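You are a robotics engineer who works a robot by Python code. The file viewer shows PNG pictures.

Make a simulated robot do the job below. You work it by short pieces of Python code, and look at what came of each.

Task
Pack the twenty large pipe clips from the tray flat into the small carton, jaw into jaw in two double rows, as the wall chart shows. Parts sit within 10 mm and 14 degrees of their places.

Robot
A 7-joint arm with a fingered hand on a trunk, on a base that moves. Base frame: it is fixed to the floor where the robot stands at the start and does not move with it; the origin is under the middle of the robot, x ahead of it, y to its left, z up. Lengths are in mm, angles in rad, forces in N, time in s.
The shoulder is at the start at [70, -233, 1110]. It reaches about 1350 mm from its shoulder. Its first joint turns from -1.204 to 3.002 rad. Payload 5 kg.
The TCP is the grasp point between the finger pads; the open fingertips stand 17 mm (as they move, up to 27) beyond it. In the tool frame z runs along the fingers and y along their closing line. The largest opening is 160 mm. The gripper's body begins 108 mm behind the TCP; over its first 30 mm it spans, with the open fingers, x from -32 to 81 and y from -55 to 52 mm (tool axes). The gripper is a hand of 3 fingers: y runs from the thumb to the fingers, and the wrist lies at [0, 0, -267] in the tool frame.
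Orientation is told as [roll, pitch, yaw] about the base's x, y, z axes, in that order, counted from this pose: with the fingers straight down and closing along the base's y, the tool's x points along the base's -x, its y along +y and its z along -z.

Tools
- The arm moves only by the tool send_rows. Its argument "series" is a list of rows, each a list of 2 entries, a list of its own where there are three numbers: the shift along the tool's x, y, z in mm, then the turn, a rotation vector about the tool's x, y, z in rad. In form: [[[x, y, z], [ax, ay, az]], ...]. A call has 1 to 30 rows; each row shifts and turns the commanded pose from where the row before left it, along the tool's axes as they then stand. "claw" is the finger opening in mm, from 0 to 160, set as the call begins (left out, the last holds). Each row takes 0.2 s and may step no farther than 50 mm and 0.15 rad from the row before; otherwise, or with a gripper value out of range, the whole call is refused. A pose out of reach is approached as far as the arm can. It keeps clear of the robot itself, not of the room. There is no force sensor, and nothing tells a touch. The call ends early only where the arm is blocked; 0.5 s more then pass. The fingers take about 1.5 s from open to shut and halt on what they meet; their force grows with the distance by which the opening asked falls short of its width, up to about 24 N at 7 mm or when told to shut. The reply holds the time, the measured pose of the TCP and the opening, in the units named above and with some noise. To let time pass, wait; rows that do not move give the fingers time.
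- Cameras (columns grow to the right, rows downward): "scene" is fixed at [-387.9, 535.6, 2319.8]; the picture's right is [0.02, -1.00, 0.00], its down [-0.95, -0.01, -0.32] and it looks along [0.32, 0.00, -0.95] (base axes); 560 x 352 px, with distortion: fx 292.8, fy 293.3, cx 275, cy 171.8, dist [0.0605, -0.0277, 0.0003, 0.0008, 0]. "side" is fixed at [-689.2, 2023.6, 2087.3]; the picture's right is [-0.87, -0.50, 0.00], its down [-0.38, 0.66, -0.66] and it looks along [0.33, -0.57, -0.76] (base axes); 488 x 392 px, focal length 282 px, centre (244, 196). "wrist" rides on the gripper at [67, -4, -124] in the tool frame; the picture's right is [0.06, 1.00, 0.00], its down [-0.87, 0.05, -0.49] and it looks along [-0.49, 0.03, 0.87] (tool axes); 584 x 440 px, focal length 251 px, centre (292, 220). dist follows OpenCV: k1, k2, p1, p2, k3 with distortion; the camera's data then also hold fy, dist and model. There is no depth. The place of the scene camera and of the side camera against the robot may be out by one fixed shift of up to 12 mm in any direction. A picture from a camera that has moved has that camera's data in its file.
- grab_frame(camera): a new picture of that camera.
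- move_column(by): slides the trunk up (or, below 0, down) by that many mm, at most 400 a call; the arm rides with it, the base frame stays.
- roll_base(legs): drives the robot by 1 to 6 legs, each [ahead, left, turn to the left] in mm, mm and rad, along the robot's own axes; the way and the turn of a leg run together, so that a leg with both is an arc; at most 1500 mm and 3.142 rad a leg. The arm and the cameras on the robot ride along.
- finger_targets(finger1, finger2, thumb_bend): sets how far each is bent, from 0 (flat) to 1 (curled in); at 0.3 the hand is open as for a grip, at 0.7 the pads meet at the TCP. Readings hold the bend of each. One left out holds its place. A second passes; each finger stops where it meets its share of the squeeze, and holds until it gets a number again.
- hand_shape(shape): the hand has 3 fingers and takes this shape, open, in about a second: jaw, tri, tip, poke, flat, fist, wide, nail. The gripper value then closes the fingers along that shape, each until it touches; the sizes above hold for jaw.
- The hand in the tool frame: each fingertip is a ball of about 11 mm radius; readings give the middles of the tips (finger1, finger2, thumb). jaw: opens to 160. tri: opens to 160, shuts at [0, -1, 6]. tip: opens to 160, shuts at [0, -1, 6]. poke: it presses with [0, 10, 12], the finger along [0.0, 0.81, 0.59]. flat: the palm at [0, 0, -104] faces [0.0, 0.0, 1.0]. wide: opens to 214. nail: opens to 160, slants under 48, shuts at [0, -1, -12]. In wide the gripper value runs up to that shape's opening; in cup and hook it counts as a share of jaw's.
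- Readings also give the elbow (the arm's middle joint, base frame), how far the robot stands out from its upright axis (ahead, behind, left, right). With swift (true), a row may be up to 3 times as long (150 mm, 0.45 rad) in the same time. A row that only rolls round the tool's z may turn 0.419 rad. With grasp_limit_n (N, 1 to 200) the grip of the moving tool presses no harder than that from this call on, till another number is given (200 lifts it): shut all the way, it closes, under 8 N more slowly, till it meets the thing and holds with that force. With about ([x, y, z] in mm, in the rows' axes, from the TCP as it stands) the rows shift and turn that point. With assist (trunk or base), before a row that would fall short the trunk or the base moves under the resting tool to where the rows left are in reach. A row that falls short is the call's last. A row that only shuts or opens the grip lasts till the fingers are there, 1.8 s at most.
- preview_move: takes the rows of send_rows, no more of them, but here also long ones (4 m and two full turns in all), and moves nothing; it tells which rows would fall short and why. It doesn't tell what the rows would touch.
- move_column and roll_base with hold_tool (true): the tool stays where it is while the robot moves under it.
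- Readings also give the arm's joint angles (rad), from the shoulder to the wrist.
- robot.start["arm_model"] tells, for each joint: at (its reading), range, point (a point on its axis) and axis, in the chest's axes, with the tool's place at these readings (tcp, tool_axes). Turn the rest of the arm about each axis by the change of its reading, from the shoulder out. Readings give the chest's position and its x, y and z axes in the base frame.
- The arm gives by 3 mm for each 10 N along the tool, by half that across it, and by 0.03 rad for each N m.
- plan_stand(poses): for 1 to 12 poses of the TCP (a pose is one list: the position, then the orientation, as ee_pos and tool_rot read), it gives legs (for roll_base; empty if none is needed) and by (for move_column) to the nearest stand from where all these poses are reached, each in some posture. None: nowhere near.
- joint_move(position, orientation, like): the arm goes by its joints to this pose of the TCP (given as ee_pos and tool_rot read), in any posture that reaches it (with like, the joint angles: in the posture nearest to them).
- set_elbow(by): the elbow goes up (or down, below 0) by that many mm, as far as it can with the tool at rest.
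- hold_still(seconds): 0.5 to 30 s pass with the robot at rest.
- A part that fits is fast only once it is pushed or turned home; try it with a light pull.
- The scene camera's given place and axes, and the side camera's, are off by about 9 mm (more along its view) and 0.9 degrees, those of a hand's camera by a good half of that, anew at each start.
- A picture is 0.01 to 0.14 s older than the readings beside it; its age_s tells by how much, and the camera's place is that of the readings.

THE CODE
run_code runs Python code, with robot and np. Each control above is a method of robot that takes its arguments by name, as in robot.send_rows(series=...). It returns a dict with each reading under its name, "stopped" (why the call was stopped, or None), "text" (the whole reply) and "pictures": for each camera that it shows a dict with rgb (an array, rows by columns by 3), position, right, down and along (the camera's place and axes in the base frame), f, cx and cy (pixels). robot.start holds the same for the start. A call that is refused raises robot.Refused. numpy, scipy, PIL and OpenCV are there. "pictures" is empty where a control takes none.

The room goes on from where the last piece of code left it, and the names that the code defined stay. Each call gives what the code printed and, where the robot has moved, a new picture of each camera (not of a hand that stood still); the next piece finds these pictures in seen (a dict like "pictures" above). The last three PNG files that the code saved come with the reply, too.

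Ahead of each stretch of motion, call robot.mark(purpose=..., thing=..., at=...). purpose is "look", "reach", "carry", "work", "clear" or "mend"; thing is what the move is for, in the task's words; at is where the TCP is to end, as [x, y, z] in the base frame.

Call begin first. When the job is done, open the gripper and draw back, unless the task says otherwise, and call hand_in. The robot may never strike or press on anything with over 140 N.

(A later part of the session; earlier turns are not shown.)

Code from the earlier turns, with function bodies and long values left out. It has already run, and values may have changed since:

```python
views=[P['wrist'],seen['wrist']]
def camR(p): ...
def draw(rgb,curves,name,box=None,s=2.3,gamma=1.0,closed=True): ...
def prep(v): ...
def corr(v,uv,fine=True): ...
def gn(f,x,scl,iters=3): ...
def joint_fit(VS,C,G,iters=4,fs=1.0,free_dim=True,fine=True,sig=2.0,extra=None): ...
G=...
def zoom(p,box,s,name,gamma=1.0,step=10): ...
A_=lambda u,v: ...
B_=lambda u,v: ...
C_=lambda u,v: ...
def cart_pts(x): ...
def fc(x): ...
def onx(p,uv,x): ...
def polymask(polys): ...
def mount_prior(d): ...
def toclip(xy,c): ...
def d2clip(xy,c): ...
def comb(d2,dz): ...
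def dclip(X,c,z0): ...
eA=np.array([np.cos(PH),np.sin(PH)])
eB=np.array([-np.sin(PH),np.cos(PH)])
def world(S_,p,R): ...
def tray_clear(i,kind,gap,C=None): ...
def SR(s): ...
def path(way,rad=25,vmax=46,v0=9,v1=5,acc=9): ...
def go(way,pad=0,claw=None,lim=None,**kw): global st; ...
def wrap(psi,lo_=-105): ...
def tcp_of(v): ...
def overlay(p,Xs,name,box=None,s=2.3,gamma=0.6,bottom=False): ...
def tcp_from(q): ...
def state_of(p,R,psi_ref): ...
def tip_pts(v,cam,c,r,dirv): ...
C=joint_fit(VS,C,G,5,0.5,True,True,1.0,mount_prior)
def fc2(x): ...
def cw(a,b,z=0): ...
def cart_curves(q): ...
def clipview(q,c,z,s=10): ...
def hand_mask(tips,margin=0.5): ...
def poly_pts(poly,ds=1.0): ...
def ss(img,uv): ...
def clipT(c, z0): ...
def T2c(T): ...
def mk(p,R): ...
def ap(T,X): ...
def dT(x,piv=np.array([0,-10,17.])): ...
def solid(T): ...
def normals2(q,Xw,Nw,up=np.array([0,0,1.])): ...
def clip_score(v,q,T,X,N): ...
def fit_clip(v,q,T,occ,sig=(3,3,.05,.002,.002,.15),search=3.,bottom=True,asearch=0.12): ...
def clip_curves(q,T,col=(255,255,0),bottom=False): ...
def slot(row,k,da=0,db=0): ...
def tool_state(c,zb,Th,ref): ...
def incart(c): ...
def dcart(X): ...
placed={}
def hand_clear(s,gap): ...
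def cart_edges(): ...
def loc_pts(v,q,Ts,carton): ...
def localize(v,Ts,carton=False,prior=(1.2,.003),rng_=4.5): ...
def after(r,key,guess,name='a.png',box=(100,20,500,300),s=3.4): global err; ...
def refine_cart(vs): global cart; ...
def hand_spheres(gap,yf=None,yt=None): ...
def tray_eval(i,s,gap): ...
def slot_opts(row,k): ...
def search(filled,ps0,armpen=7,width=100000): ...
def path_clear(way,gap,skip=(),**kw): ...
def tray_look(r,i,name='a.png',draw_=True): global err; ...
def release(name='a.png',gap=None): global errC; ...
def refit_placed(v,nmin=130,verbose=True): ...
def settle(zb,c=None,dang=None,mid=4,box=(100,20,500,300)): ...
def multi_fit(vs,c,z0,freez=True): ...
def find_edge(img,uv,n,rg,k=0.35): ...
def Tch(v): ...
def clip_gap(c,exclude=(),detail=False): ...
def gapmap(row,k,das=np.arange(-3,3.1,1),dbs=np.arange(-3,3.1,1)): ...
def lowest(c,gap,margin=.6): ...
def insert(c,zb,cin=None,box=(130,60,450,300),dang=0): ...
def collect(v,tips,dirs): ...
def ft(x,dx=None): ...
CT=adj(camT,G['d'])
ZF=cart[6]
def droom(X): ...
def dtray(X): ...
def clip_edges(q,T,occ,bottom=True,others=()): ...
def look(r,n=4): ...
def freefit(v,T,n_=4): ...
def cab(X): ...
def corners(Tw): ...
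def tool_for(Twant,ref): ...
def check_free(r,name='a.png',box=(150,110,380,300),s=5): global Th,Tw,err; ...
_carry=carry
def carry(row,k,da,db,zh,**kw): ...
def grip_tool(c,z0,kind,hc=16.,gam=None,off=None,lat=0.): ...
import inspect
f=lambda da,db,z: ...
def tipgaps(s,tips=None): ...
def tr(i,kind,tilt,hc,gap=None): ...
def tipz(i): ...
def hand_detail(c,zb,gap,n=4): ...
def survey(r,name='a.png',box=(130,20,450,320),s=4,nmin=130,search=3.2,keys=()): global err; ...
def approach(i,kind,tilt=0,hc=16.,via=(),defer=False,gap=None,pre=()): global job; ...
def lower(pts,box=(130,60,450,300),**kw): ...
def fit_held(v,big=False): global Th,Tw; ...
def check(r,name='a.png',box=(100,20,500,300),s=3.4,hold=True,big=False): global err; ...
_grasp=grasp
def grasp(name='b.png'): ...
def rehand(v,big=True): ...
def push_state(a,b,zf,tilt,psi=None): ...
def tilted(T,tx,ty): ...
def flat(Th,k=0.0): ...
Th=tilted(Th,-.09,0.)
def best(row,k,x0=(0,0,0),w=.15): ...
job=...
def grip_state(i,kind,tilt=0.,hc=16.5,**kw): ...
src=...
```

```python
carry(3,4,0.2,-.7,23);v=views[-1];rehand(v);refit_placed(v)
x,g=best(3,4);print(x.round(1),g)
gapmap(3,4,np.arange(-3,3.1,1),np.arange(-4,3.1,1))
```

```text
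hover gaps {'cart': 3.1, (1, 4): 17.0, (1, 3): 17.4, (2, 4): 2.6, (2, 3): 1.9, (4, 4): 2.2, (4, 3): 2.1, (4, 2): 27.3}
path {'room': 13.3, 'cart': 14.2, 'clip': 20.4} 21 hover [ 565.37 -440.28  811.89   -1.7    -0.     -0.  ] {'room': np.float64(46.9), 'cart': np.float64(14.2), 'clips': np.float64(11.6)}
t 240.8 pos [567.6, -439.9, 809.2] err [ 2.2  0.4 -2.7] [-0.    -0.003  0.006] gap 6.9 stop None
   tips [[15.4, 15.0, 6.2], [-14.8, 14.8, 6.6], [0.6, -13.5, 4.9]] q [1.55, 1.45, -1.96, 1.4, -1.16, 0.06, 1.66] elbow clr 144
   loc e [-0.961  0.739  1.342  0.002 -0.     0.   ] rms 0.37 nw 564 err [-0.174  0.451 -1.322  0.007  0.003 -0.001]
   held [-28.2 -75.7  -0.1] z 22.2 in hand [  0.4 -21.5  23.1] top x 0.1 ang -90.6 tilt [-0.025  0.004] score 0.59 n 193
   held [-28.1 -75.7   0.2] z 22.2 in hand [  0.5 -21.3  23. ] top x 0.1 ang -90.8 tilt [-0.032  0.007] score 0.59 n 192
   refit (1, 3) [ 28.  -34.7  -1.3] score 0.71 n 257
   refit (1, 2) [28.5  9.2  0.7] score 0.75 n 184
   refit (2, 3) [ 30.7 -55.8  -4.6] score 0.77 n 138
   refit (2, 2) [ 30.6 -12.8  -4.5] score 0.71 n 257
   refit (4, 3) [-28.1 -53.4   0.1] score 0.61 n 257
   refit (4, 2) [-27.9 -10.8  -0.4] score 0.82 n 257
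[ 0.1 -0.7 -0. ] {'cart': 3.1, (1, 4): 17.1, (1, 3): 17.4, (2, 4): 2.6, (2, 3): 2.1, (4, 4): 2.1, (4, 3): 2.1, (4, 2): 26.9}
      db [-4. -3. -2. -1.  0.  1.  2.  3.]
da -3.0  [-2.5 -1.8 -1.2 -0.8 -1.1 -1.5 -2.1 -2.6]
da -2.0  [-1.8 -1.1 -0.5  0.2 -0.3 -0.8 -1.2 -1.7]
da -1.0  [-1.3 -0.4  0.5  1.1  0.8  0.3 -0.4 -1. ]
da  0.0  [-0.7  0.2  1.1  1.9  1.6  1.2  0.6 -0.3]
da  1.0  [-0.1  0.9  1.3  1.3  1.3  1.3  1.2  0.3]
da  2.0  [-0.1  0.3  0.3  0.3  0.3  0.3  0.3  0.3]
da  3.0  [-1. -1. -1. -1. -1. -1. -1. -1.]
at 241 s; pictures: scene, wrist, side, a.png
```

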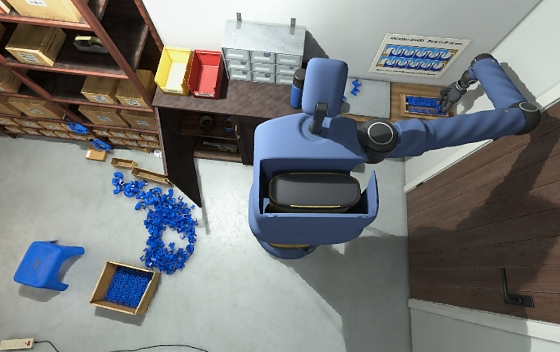

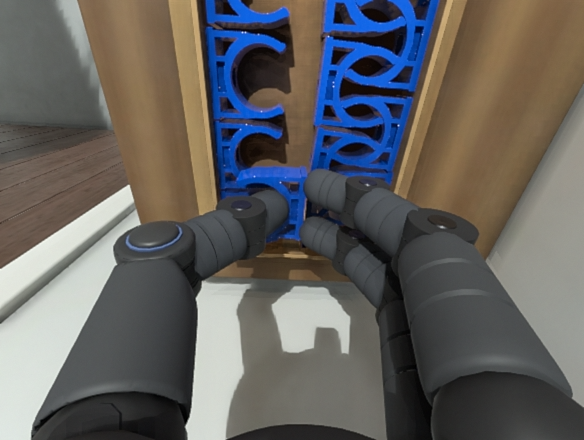

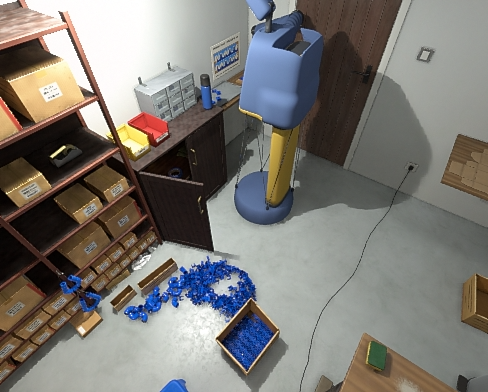

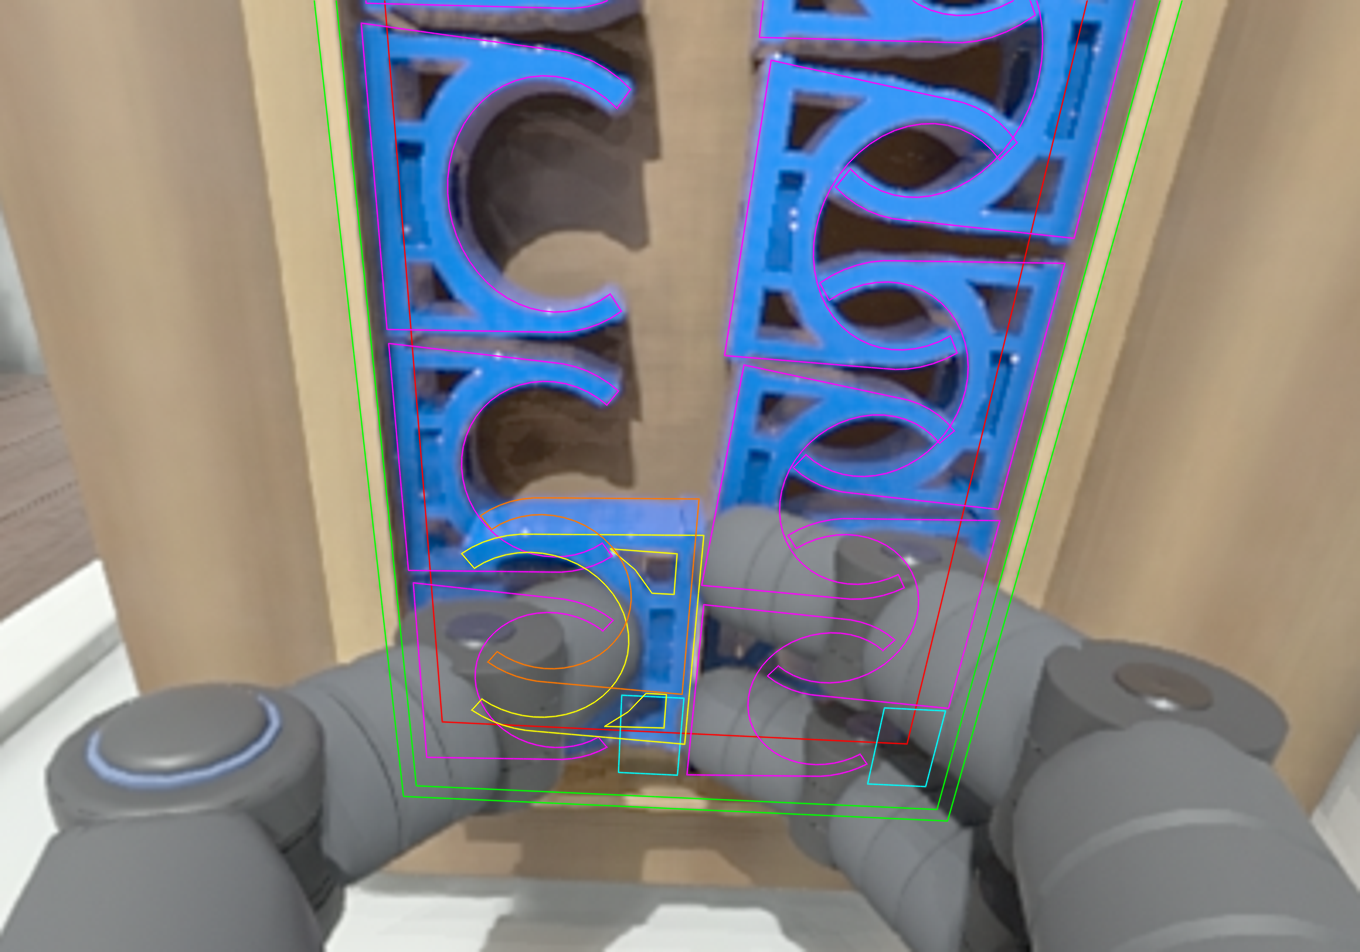

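```python
v=lower([(.1,-.7,19),(.1,-.7,14),(.4,-1.9,12.2)],box=(150,90,400,290))
```

```text
t 241.6 pos [566.2, -440.6, 800.3] err [ 0.5  0.8 -1.7] [ 0.002 -0.001 -0.001] gap 7.3 stop None
   tips [[15.4, 15.0, 6.2], [-14.8, 14.8, 6.6], [0.6, -13.5, 4.9]] q [1.53, 1.44, -1.96, 1.4, -1.14, 0.05, 1.67] elbow clr 139
   loc e [-2.145  0.56   0.022  0.003  0.001  0.001] rms 0.35 nw 566 err [ 0.086  0.539 -0.322 -0.001  0.005  0.   ]
   held [-27.4 -76.6  -0.7] z 13.3 in hand [  0.5 -21.4  23. ] top x 0.0 ang -90.5 tilt [-0.033  0.01 ] score 0.62 n 192
   gaps {'cart': 2.4, (1, 4): 16.8, (1, 3): 17.1, (2, 4): 2.4, (2, 3): 1.8, (4, 4): 2.6, (4, 3): 2.1, (4, 2): 27.3}
at 242 s; pictures: scene, wrist, side, a.png
```

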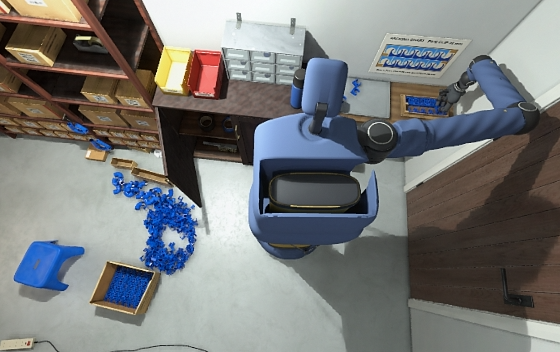

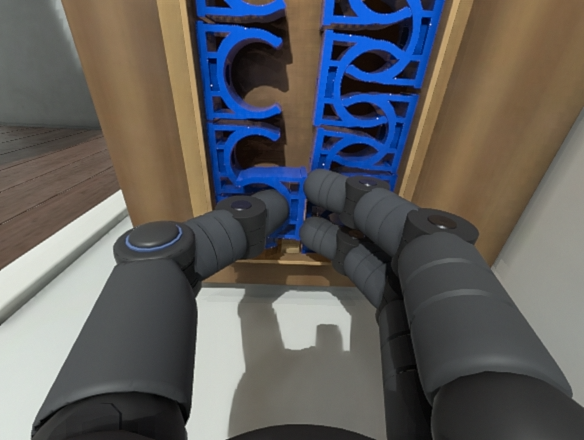

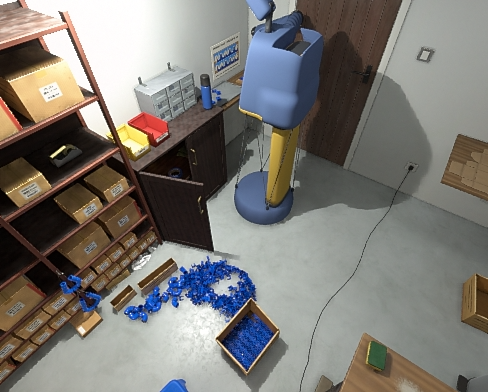

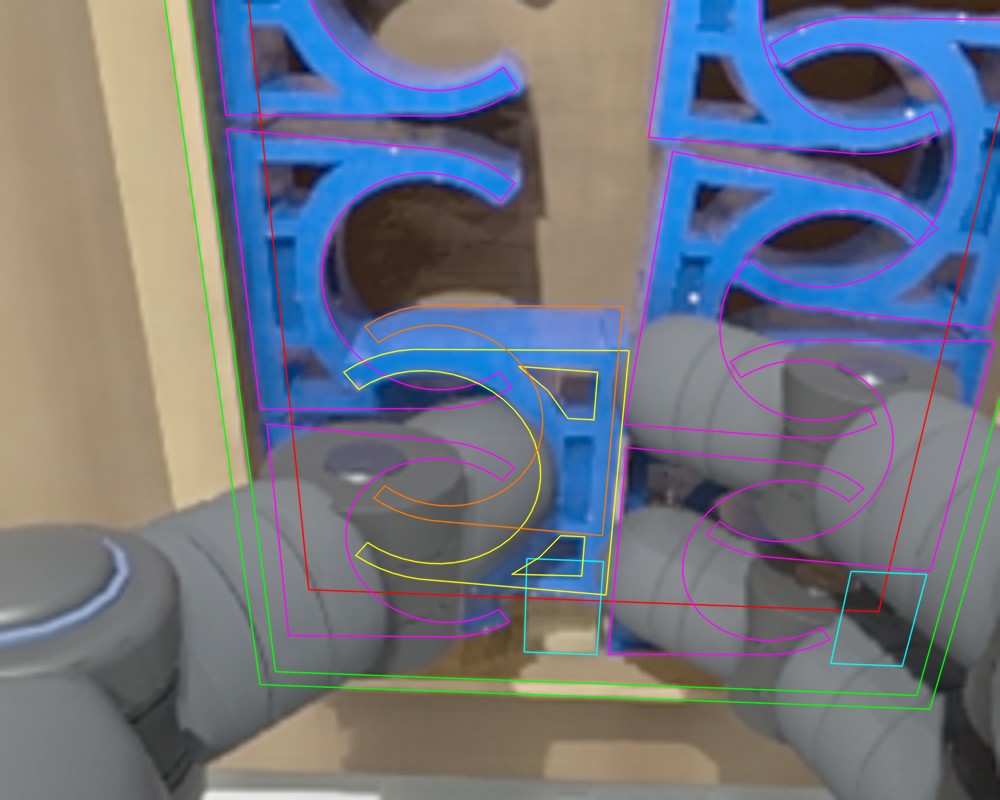

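```python
v=release(gap=19);refit_placed(v,130)
x,g=best(3,3);print(x.round(1),g)
```

```text
t 242.8 pos [566.3, -440.8, 800.1] err [ 0.6  0.6 -1.9] [ 0.002 -0.003 -0.001] gap 19.3 stop None
   tips [[15.4, 20.2, 6.1], [-14.3, 19.6, 6.2], [0.4, -20.9, 4.1]] q [1.53, 1.44, -1.96, 1.4, -1.13, 0.05, 1.67] elbow clr 141
   free fit: z 1.9 tilt [-0.006 -0.027] score 0.72
   placed (3, 4) [-27.1 -78.    0. ] score 0.71 n 259
   refit (1, 3) [ 28.2 -34.8  -1.2] score 0.71 n 257
   refit (1, 2) [28.5  9.7 -1.5] score 0.79 n 161
   refit (2, 3) [ 30.8 -55.6  -3.9] score 0.74 n 156
   refit (2, 2) [ 30.5 -11.6  -1.5] score 0.71 n 257
   refit (4, 3) [-28.2 -53.4   0.4] score 0.69 n 243
   refit (4, 2) [-27.9 -10.7  -0.5] score 0.81 n 257
   refit (3, 4) [-27.  -78.3   0.3] score 0.68 n 212
[ 0.2  0.3 -0.2] {'cart': 16.1, (1, 4): 20.1, (1, 3): 16.5, (1, 2): 17.8, (2, 3): 4.0, (4, 4): 26.8, (2, 2): 2.9, (4, 3): 2.9, (4, 2): 2.9, (4, 1): 26.5, (3, 4): 4.8}
at 243 s; pictures: scene, wrist, side, a.png
```

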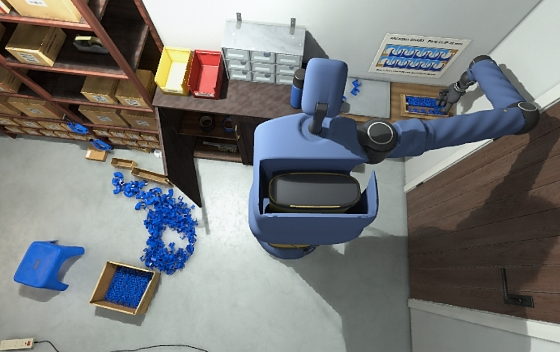

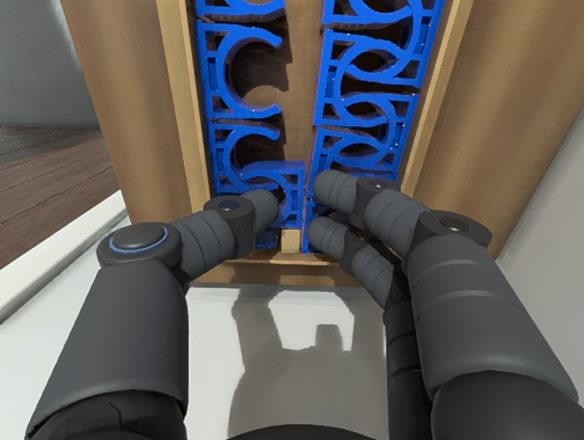

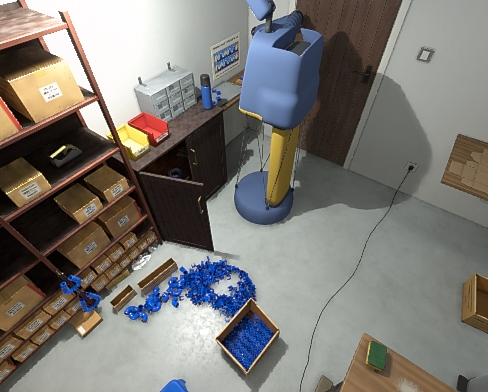

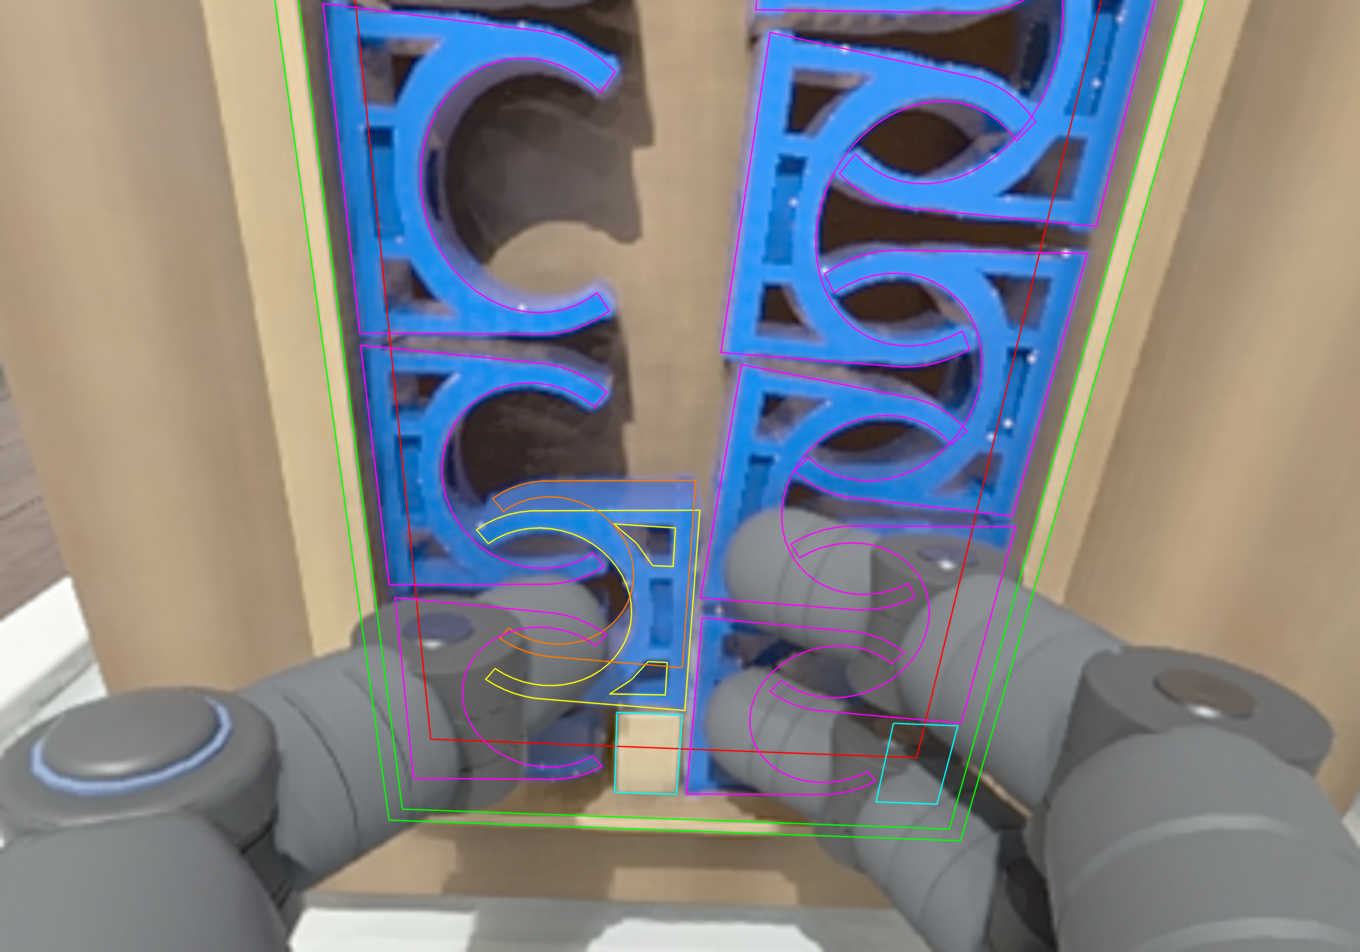

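```python
approach(10,1,0,16.8,lean=3)
```

```text
path {'room': 24.0, 'cart': 12.3, 'clip': 52.0} 21 goal [666.91 212.06 787.26  -1.45   0.05  -0.01]
t 247.3 pos [665.3, 212.5, 807.8] err [-1.6  0.4  0.3] [ 0.001 -0.003  0.006] gap 10.2 stop None
   tips [[15.4, 15.1, 5.9], [-14.8, 15.4, 5.5], [-0.5, -17.0, 4.7]] q [1.5, 0.75, -1.9, 1.94, -1.18, -0.17, 2.6] elbow clr 368
   loc e [-0.325 -1.03  -0.369  0.     0.001  0.001] rms 0.33 nw 214 err [-1.524 -0.609 -0.615  0.006  0.002  0.001] | clip 10 moved [0.1 0.6] 0.0 score 0.64 n 165
at 247 s; pictures: scene, wrist, side, a.png
```

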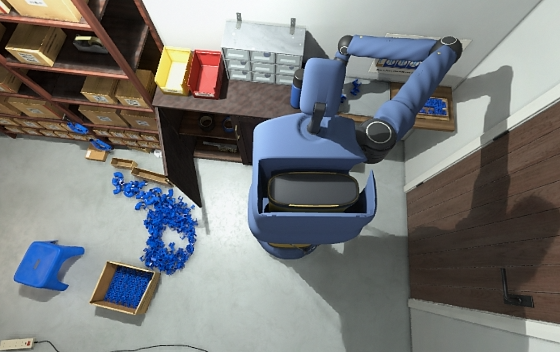

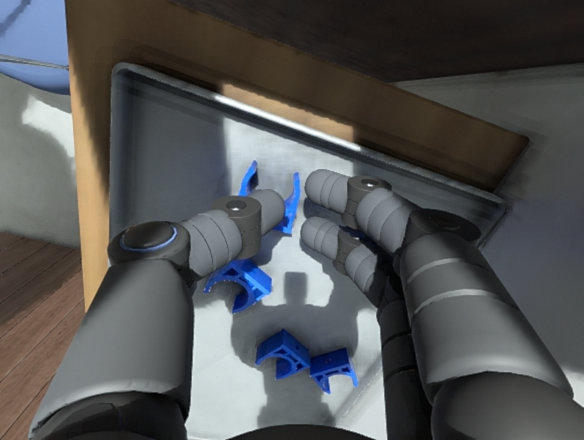

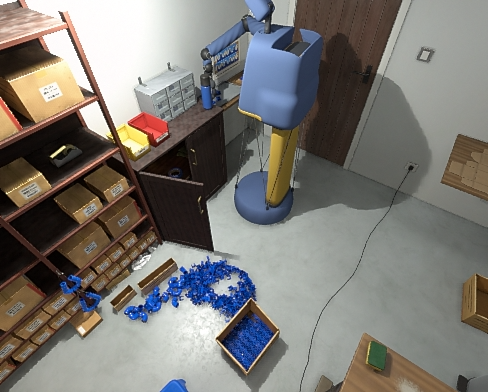

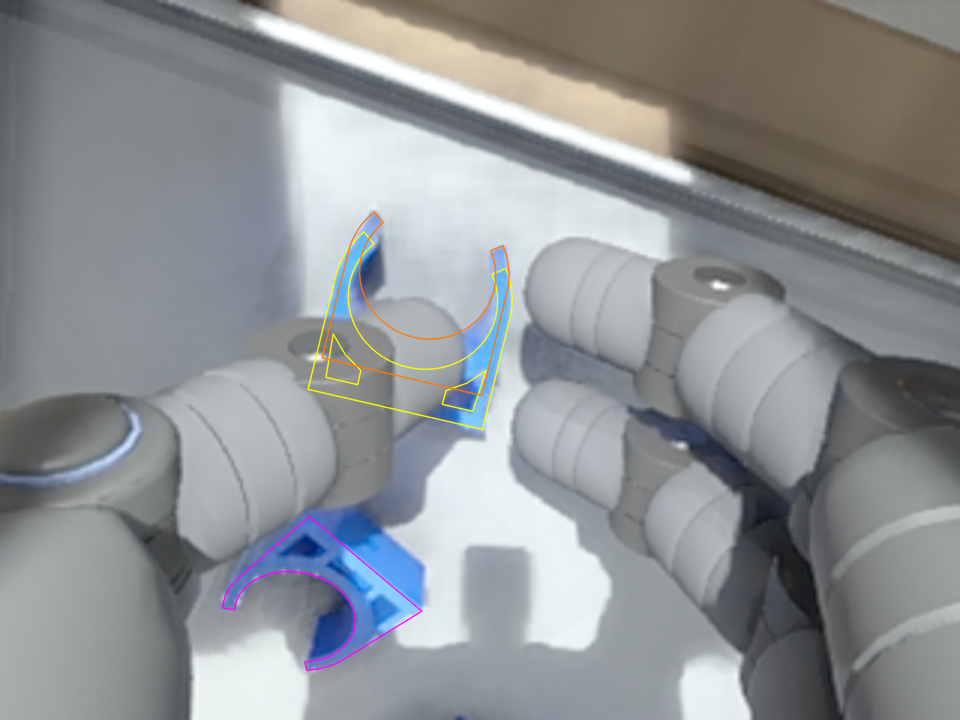

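```python
job['hc']=16.7
grasp()
```

```text
clear [10.9, 14.7, {}]
t 248.3 pos [667.6, 214.6, 787.8] err [-1.   1.3  0. ] [ 0.002 -0.003  0.002] gap 10.2 stop None
   tips [[15.4, 15.1, 5.9], [-14.8, 15.4, 5.5], [-0.5, -17.0, 4.7]] q [1.47, 0.74, -1.9, 1.91, -1.16, -0.19, 2.58] elbow clr 372
t 249.2 pos [667.8, 214.7, 788.1] err [-0.8  1.4  0.3] [ 0.002 -0.003  0.002] gap 0.0 stop None
   tips [[15.3, 9.9, 5.9], [-14.6, 11.0, 6.9], [0.6, -10.8, 5.1]] q [1.47, 0.74, -1.9, 1.91, -1.16, -0.19, 2.58] elbow clr 371
   loc [-0.786 -0.233 -0.426  0.001  0.001 -0.001] 166.2601452646521 z err 0.3
   in hand [  1.8 -15.7  23. ] ang 15.2 tilt [0.055 0.012] score 0.55 n 96 moved [2.4 0.3]
at 249 s; pictures: scene, wrist, side, b.png
```

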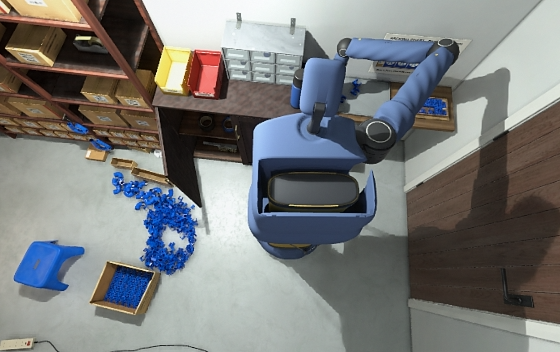

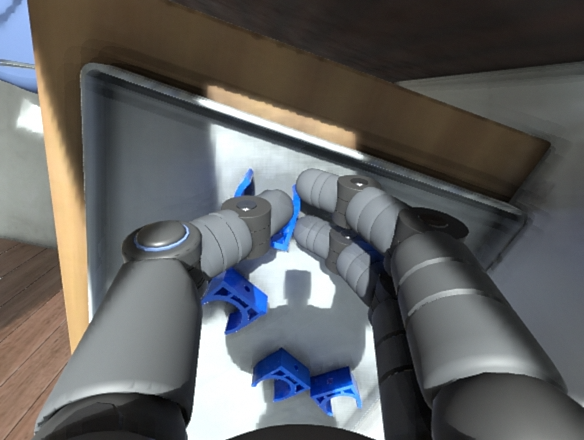

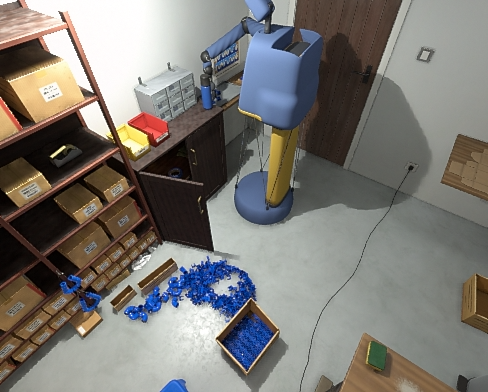

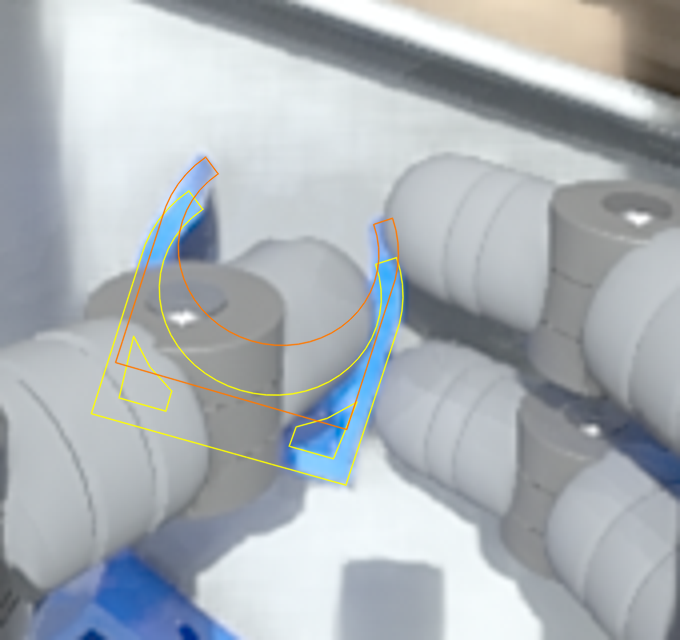

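```python
Th0=Th.copy()
carry(3,3,0.2,.3,23);v=views[-1];refit_placed(v)
print('with the grasp pose',incart(T2c(mk(*tcp_from(v['q']))@Th0)))
draw(v['rgb'],clip_curves(CT,Th0,bottom=True),'b.png',(200,130,370,290),6,0.6)
x,g=best(3,3);print(x.round(1),g)
c=slot(3,3,.2,.3);print(lowest(c,1,.3),lowest(c,9,.3))
```

```text
hover gaps {'cart': 16.2, (1, 4): 20.0, (1, 3): 16.4, (1, 2): 17.9, (2, 3): 3.9, (4, 4): 26.8, (2, 2): 2.9, (4, 3): 3.0, (4, 2): 2.8, (4, 1): 26.5, (3, 4): 4.9}
path {'room': 13.8, 'cart': 7.6, 'clip': 51.5} 19 hover [ 549.62 -378.13  811.97    0.16    0.      0.05] {'room': np.float64(94.6), 'cart': np.float64(7.2), 'clips': np.float64(10.9)}
t 253.9 pos [550.8, -378.2, 810.7] err [ 1.2 -0.1 -1.3] [ 0.006 -0.001 -0.001] gap 0.0 stop None
   tips [[15.3, 9.9, 5.9], [-15.3, 10.0, 5.6], [0.1, -10.3, 5.2]] q [1.61, 1.44, -2.03, 1.53, -1.2, 0.03, -0.06] elbow clr 143
   loc e [-0.75   0.064 -0.726  0.001  0.003  0.   ] rms 0.32 nw 815 err [-0.242  0.193 -1.17   0.     0.005  0.001]
   held [-28.1 -32.4  -2.9] z 22.5 in hand [  1.9 -15.9  22.8] top x -6.6 ang 18.0 tilt [0.056 0.008] score 0.42 n 95
   refit (1, 2) [28.4  9.2  0.4] score 0.75 n 248
   refit (2, 4) [ 29.6 -99.1  -0.9] score 0.67 n 176
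   refit (4, 4) [-28.  -97.5  -0.2] score 0.79 n 211
   refit (1, 1) [26.4 54.6 -1.7] score 0.77 n 148
   refit (2, 2) [ 31.1 -12.4  -3.7] score 0.65 n 133
   refit (4, 3) [-28.  -53.7   0.1] score 0.83 n 190
   refit (3, 4) [-27.2 -78.1   0.6] score 0.74 n 242
with the grasp pose [-28.  -32.2  -0.1]
[ 0.2  0.3 -0. ] {'cart': 16.2, (1, 4): 20.0, (1, 3): 16.4, (1, 2): 17.8, (2, 3): 3.9, (4, 4): 26.7, (2, 2): 2.8, (4, 3): 2.8, (4, 2): 2.8, (4, 1): 26.6, (3, 4): 4.6}
15.300000000000004 16.550000000000004
at 254 s; pictures: scene, wrist, side, a.png, b.png
```

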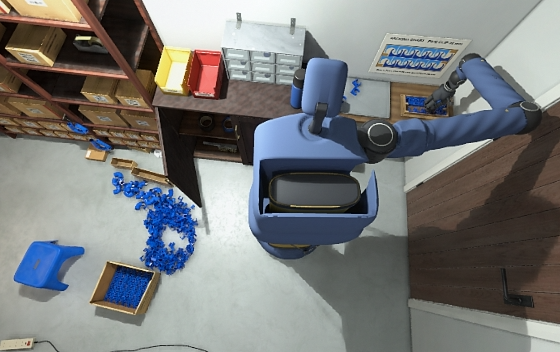

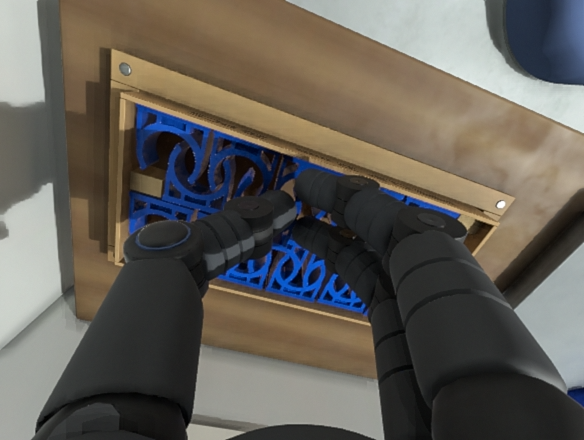

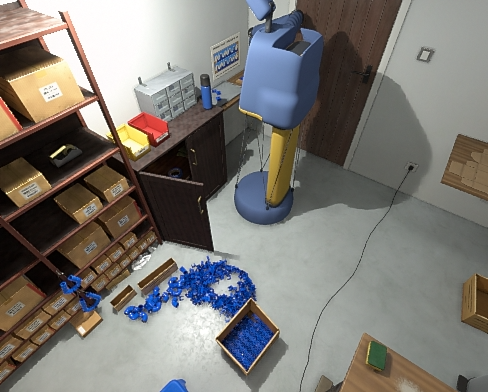

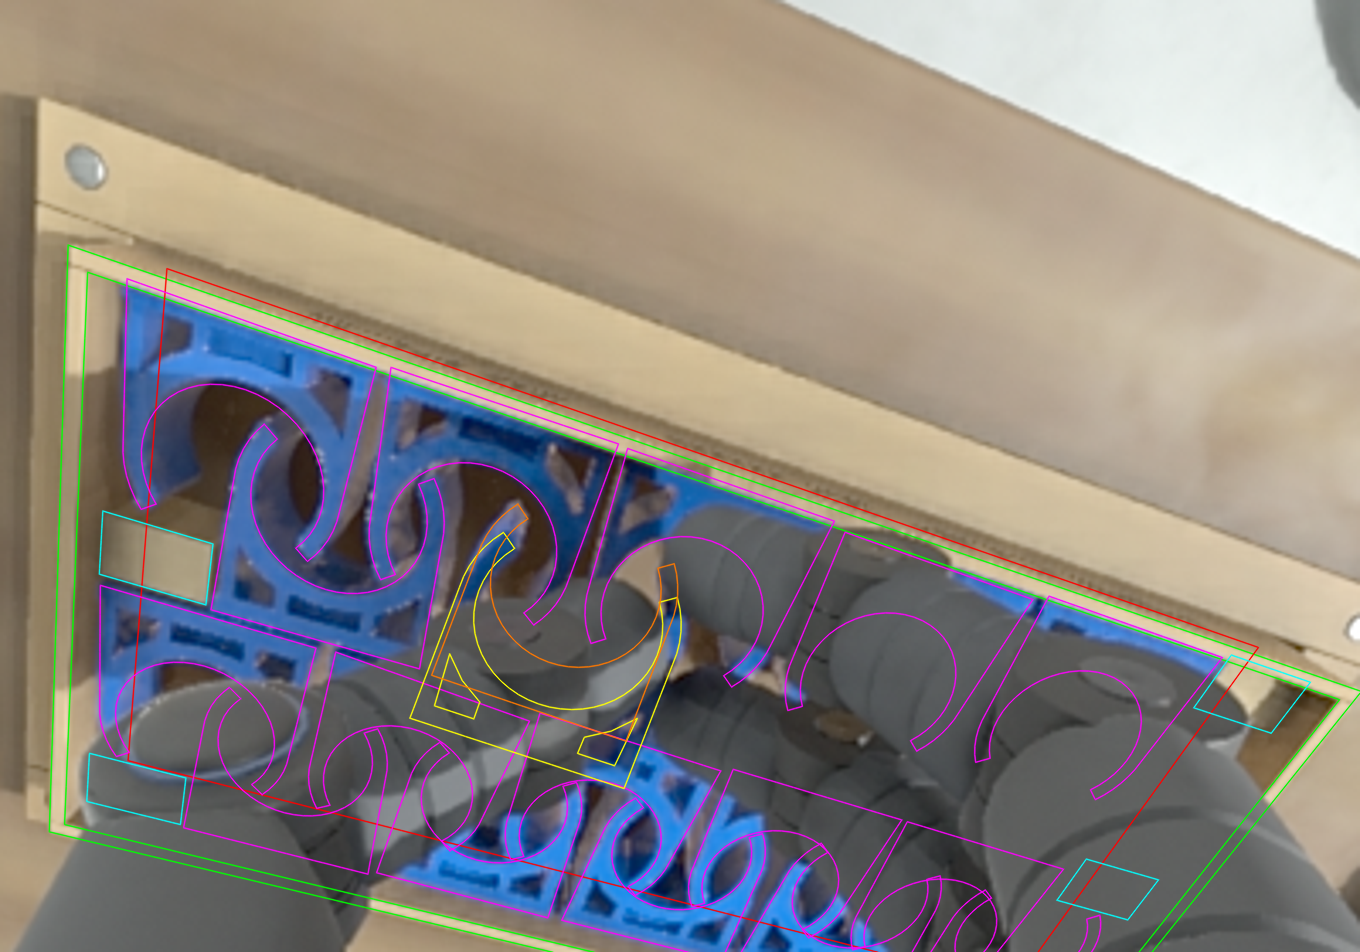

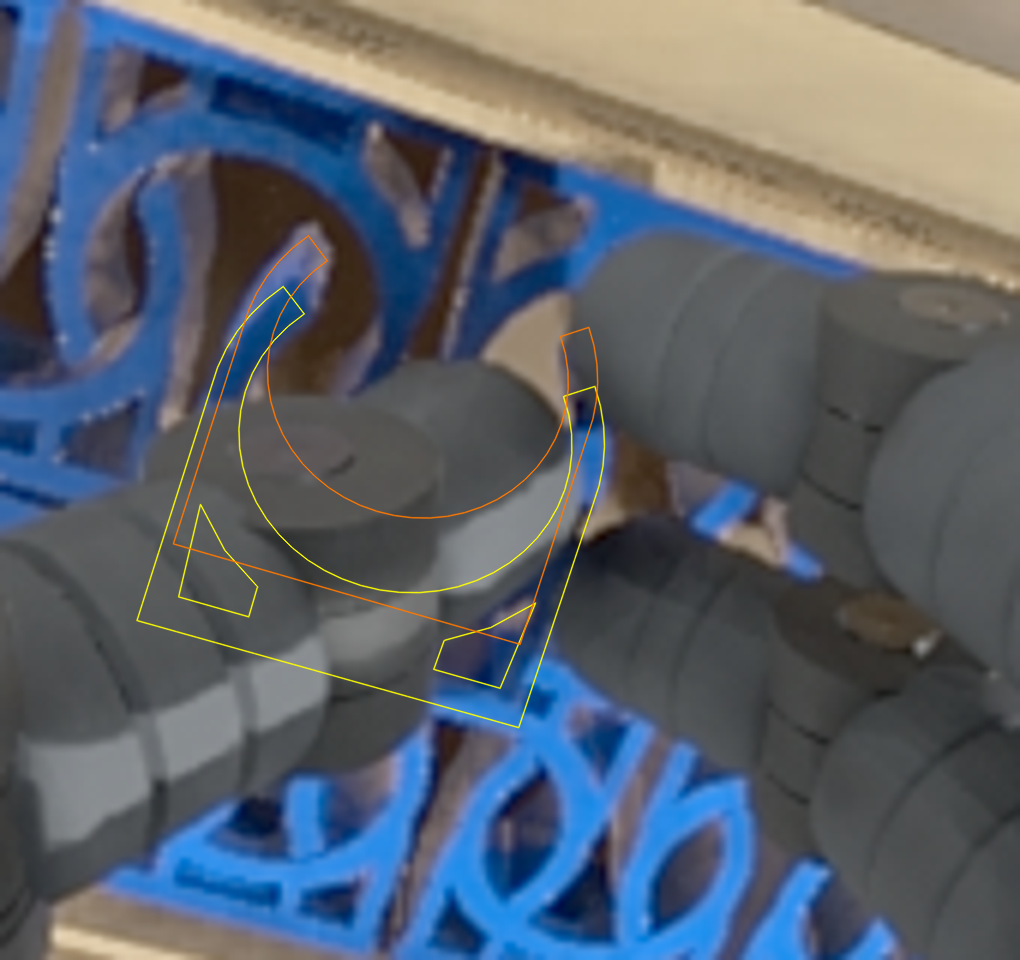

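```python
fit_held(v,True)
def hand_detail(c,zb,gap,n=4):
    s=tool_state(c,ZF+zb,flat(Th,.3),job['ref']);S_=hand_spheres(gap);X=world(S_,s[:3],SR(s))
    D=np.array([dclip(X,o,ZF)-S_[:,3] for o in placed.values()]+[dcart(X)-S_[:,3]]);ks=list(placed)+['cart']
    for j in np.argsort(D.min(0))[:n]: print('  ',S_[j].round(1),'z %.1f'%(X[j,2]-ZF),'ab',cab(X[j:j+1])[0][:2].round(1),ks[D[:,j].argmin()],'%.1f'%D[:,j].min())
for zb in(12,14):
    for gp in(1,6): print(zb,gp);hand_detail(slot(3,3,.2,.3),zb,gp,5)
gapmap(3,3,np.arange(-3,4.1,1),np.arange(-4,4.1,1))
```

```text
held [-28.2 -32.4  -3.5] z 22.5 in hand [  2.  -15.8  22.8] top x -6.5 ang 18.6 tilt [0.056 0.01 ] score 0.43 n 96
12 1
   [15.2 11.5  6.7 10.3] z 29.1 ab [-48.  -10.3] cart -1.7
   [15.2 14.9  4.  10.3] z 31.8 ab [-48.9  -7. ] cart -0.9
   [  0.  -12.5   5.3  12.2] z 29.4 ab [-25.9 -28.2] (4, 2) -0.2
   [-15.2  11.5   6.7  10.3] z 27.5 ab [-19.2  -0.6] (4, 2) 0.1
   [15.2 18.3  1.3 10.3] z 34.5 ab [-49.9  -3.8] cart 0.7
12 6
   [15.2 14.   6.7 10.3] z 29.1 ab [-48.8  -7.9] cart -2.4
   [15.2 17.3  3.9 10.3] z 31.9 ab [-49.7  -4.7] cart -1.3
   [  0.  -15.    5.3  12.2] z 29.4 ab [-25.1 -30.5] (4, 2) -0.2
   [-15.2  14.    6.7  10.3] z 27.5 ab [-20.    1.8] (4, 2) -0.2
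   [15.2 20.7  1.2 10.3] z 34.7 ab [-50.6  -1.5] cart 0.4
14 1
   [15.2 11.5  6.7 10.3] z 31.1 ab [-48.  -10.3] cart -0.6
   [15.2 14.9  4.  10.3] z 33.8 ab [-48.9  -7. ] cart 0.6
   [  0.  -12.5   5.3  12.2] z 31.4 ab [-25.9 -28.2] (4, 2) 1.8
   [-15.2  11.5   6.7  10.3] z 29.5 ab [-19.2  -0.6] (4, 2) 2.1
   [15.2 18.3  1.3 10.3] z 36.5 ab [-49.9  -3.8] cart 2.4
14 6
   [15.2 14.   6.7 10.3] z 31.1 ab [-48.8  -7.9] cart -1.2
   [15.2 17.3  3.9 10.3] z 33.9 ab [-49.7  -4.7] cart 0.2
   [  0.  -15.    5.3  12.2] z 31.4 ab [-25.1 -30.5] (4, 2) 1.8
   [-15.2  14.    6.7  10.3] z 29.5 ab [-20.    1.8] (4, 2) 1.8
   [15.2 20.7  1.2 10.3] z 36.7 ab [-50.6  -1.5] cart 2.2
      db [-4. -3. -2. -1.  0.  1.  2.  3.  4.]
da -3.0  [-2.3 -1.7 -1.2 -0.8 -0.2 -0.4 -0.9 -1.4 -1.9]
da -2.0  [-1.6 -1.  -0.4  0.3  0.7  0.7  0.2 -0.5 -1.1]
da -1.0  [-1.  -0.2  0.6  1.1  1.6  1.4  1.   0.4 -0.4]
da  0.0  [-0.6  0.5  1.3  2.   2.5  2.3  1.8  1.1  0.3]
da  1.0  [0.3 1.1 1.8 2.1 2.1 2.1 2.1 1.6 0.8]
da  2.0  [0.3 1.1 1.1 1.1 1.1 1.1 1.1 1.1 1.1]
da  3.0  [-0.1 -0.1 -0.1 -0.1 -0.1 -0.1 -0.1 -0.1 -0.1]
da  4.0  [-1.2 -1.2 -1.2 -1.2 -1.2 -1.2 -1.2 -1.2 -1.2]
at 254 s; pictures: none, as the robot has not moved
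```

```python
Th0=Th.copy()
for p in[(.8,.3,15.2),(2.2,-.8,13.2)]:
    c=slot(3,3,*p[:2])+[0,0,np.radians(-1.3)];print(p,clip_gap(c,detail=True));hand_detail(c,p[2],1,2);hand_detail(c,p[2],6,1)
v=lower([(.7,.3,19,-1.3),(.8,.3,15.2,-1.3),(2.1,-.8,13.0,-1.3)],box=(170,110,380,290))
print('with the hover pose',incart(T2c(mk(*tcp_from(v['q']))@Th0)))
```

```text
(0.8, 0.3, 15.2) {'cart': 16.5, (1, 4): 19.6, (1, 3): 16.1, (1, 2): 17.1, (2, 3): 3.8, (4, 4): 26.7, (2, 2): 2.3, (4, 3): 2.9, (4, 2): 3.5, (4, 1): 26.6, (3, 4): 4.0}
   [15.2 11.5  6.7 10.3] z 32.3 ab [-46.9  -9.8] cart 1.0
   [15.2 14.9  4.  10.3] z 35.0 ab [-47.8  -6.6] cart 2.3
   [15.2 14.   6.7 10.3] z 32.3 ab [-47.6  -7.4] cart 0.4
(2.2, -0.8, 13.2) {'cart': 17.9, (1, 4): 17.9, (1, 3): 14.7, (1, 2): 16.2, (2, 3): 2.3, (4, 4): 25.7, (2, 2): 0.8, (4, 3): 4.7, (4, 2): 3.6, (4, 1): 27.8, (3, 4): 2.9}
   [  0.  -12.5   5.3  12.2] z 30.6 ab [-23.8 -29.3] (4, 2) 1.0
   [15.2 11.5  6.7 10.3] z 30.3 ab [-45.5 -10.9] cart 1.1
   [15.2 14.   6.7 10.3] z 30.3 ab [-46.2  -8.5] cart 0.4
t 255.0 pos [553.9, -378.7, 802.8] err [2.5 0.3 0.5] [ 0.002 -0.005 -0.001] gap 0.0 stop None
   tips [[14.9, 8.7, 6.1], [-15.3, 10.0, 5.6], [0.1, -10.3, 5.2]] q [1.63, 1.44, -2.07, 1.53, -1.17, 0.03, -0.09] elbow clr 142
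   loc e [ 0.253  0.141 -0.251  0.002  0.002  0.002] rms 0.30 nw 859 err [ 0.372  1.098 -0.717  0.001  0.004 -0.005]
   held [-25.6 -32.   -0.7] z 13.3 in hand [  2.4 -15.6  22.9] top x -6.1 ang 18.0 tilt [0.056 0.016] score 0.45 n 91
   gaps {'cart': 18.1, (1, 4): 18.4, (1, 3): 14.6, (1, 2): 15.7, (2, 3): 2.1, (4, 4): 27.0, (2, 2): 0.8, (4, 3): 4.2, (4, 2): 4.6, (4, 1): 26.6, (3, 4): 4.4}
with the hover pose [-25.1 -32.1  -1.3]
at 255 s; pictures: scene, wrist, side, a.png
```

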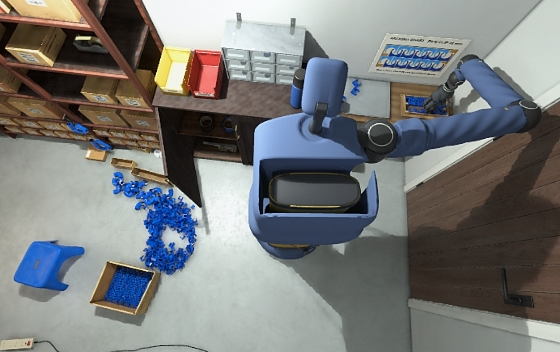

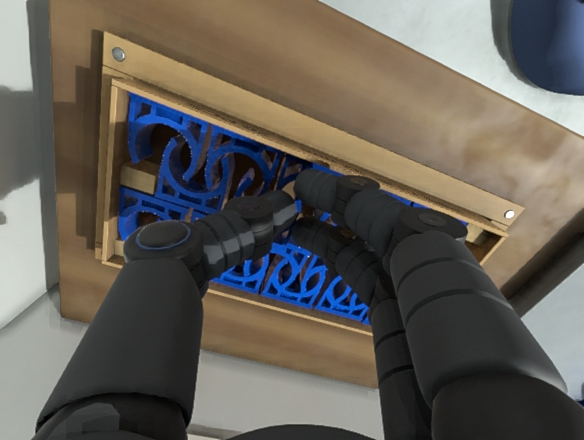

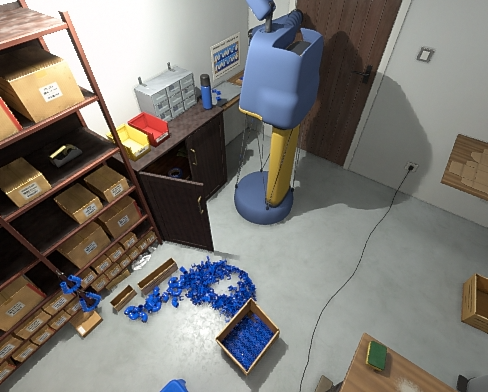

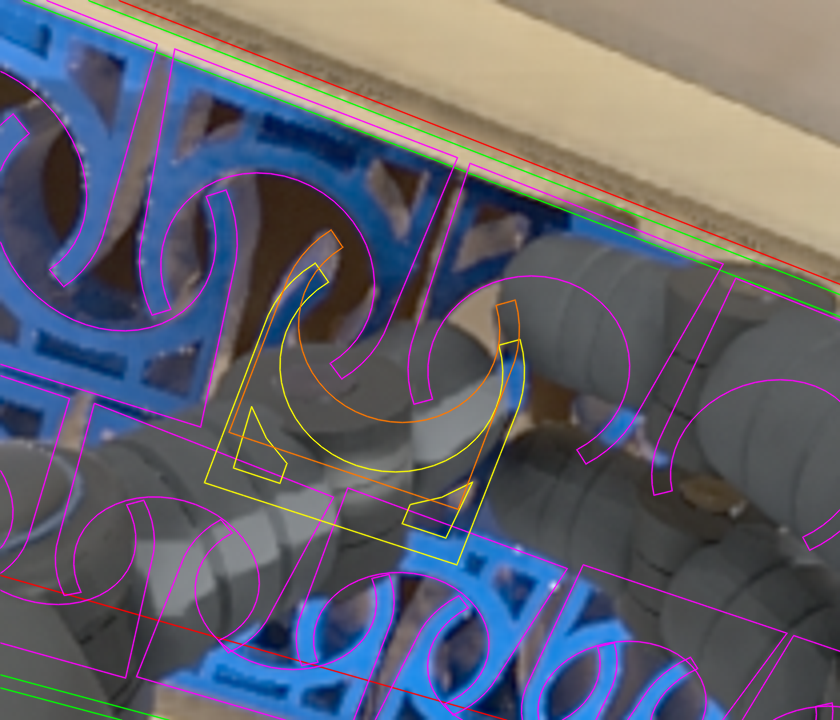

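```python
v=release(gap=7);refit_placed(v,130)
x,g=best(3,2);print(x.round(1),g)
```

```text
t 256.1 pos [552.7, -377.5, 799.6] err [ 1.3  1.5 -2.7] [ 0.003 -0.009  0.   ] gap 7.2 stop None
   tips [[15.1, 13.4, 5.5], [-15.0, 14.4, 6.6], [0.5, -14.8, 4.1]] q [1.63, 1.44, -2.07, 1.53, -1.17, 0.03, -0.09] elbow clr 142
   free fit: z -0.4 tilt [ 0.009 -0.024] score 0.62
   placed (3, 3) [-26.8 -28.3  -1. ] score 0.64 n 158
   refit (1, 3) [ 27.9 -34.5  -0.8] score 0.77 n 143
   refit (1, 2) [28.3 10.2 -1.4] score 0.75 n 257
   refit (2, 4) [ 29.4 -99.1  -1.1] score 0.66 n 182
   refit (4, 4) [-28.1 -97.5  -0. ] score 0.79 n 212
   refit (1, 1) [26.4 54.6 -1.4] score 0.77 n 200
   refit (2, 2) [ 30.8 -12.3  -3. ] score 0.69 n 179
   refit (4, 3) [-28.1 -53.8  -0. ] score 0.83 n 182
   refit (2, 1) [30.9 32.4 -0.7] score 0.73 n 155
   refit (3, 4) [-27.2 -78.1   0.6] score 0.74 n 227
   refit (3, 3) [-26.7 -28.3  -0.8] score 0.70 n 130
[1.6 2.4 2.4] {'cart': 16.9, (1, 3): 19.6, (1, 2): 14.5, (4, 0): 25.2, (1, 1): 15.0, (2, 2): 2.0, (4, 3): 28.4, (2, 1): 2.0, (4, 2): 2.0, (4, 1): 2.3, (3, 3): 2.0}
at 256 s; pictures: scene, wrist, side, a.png
```

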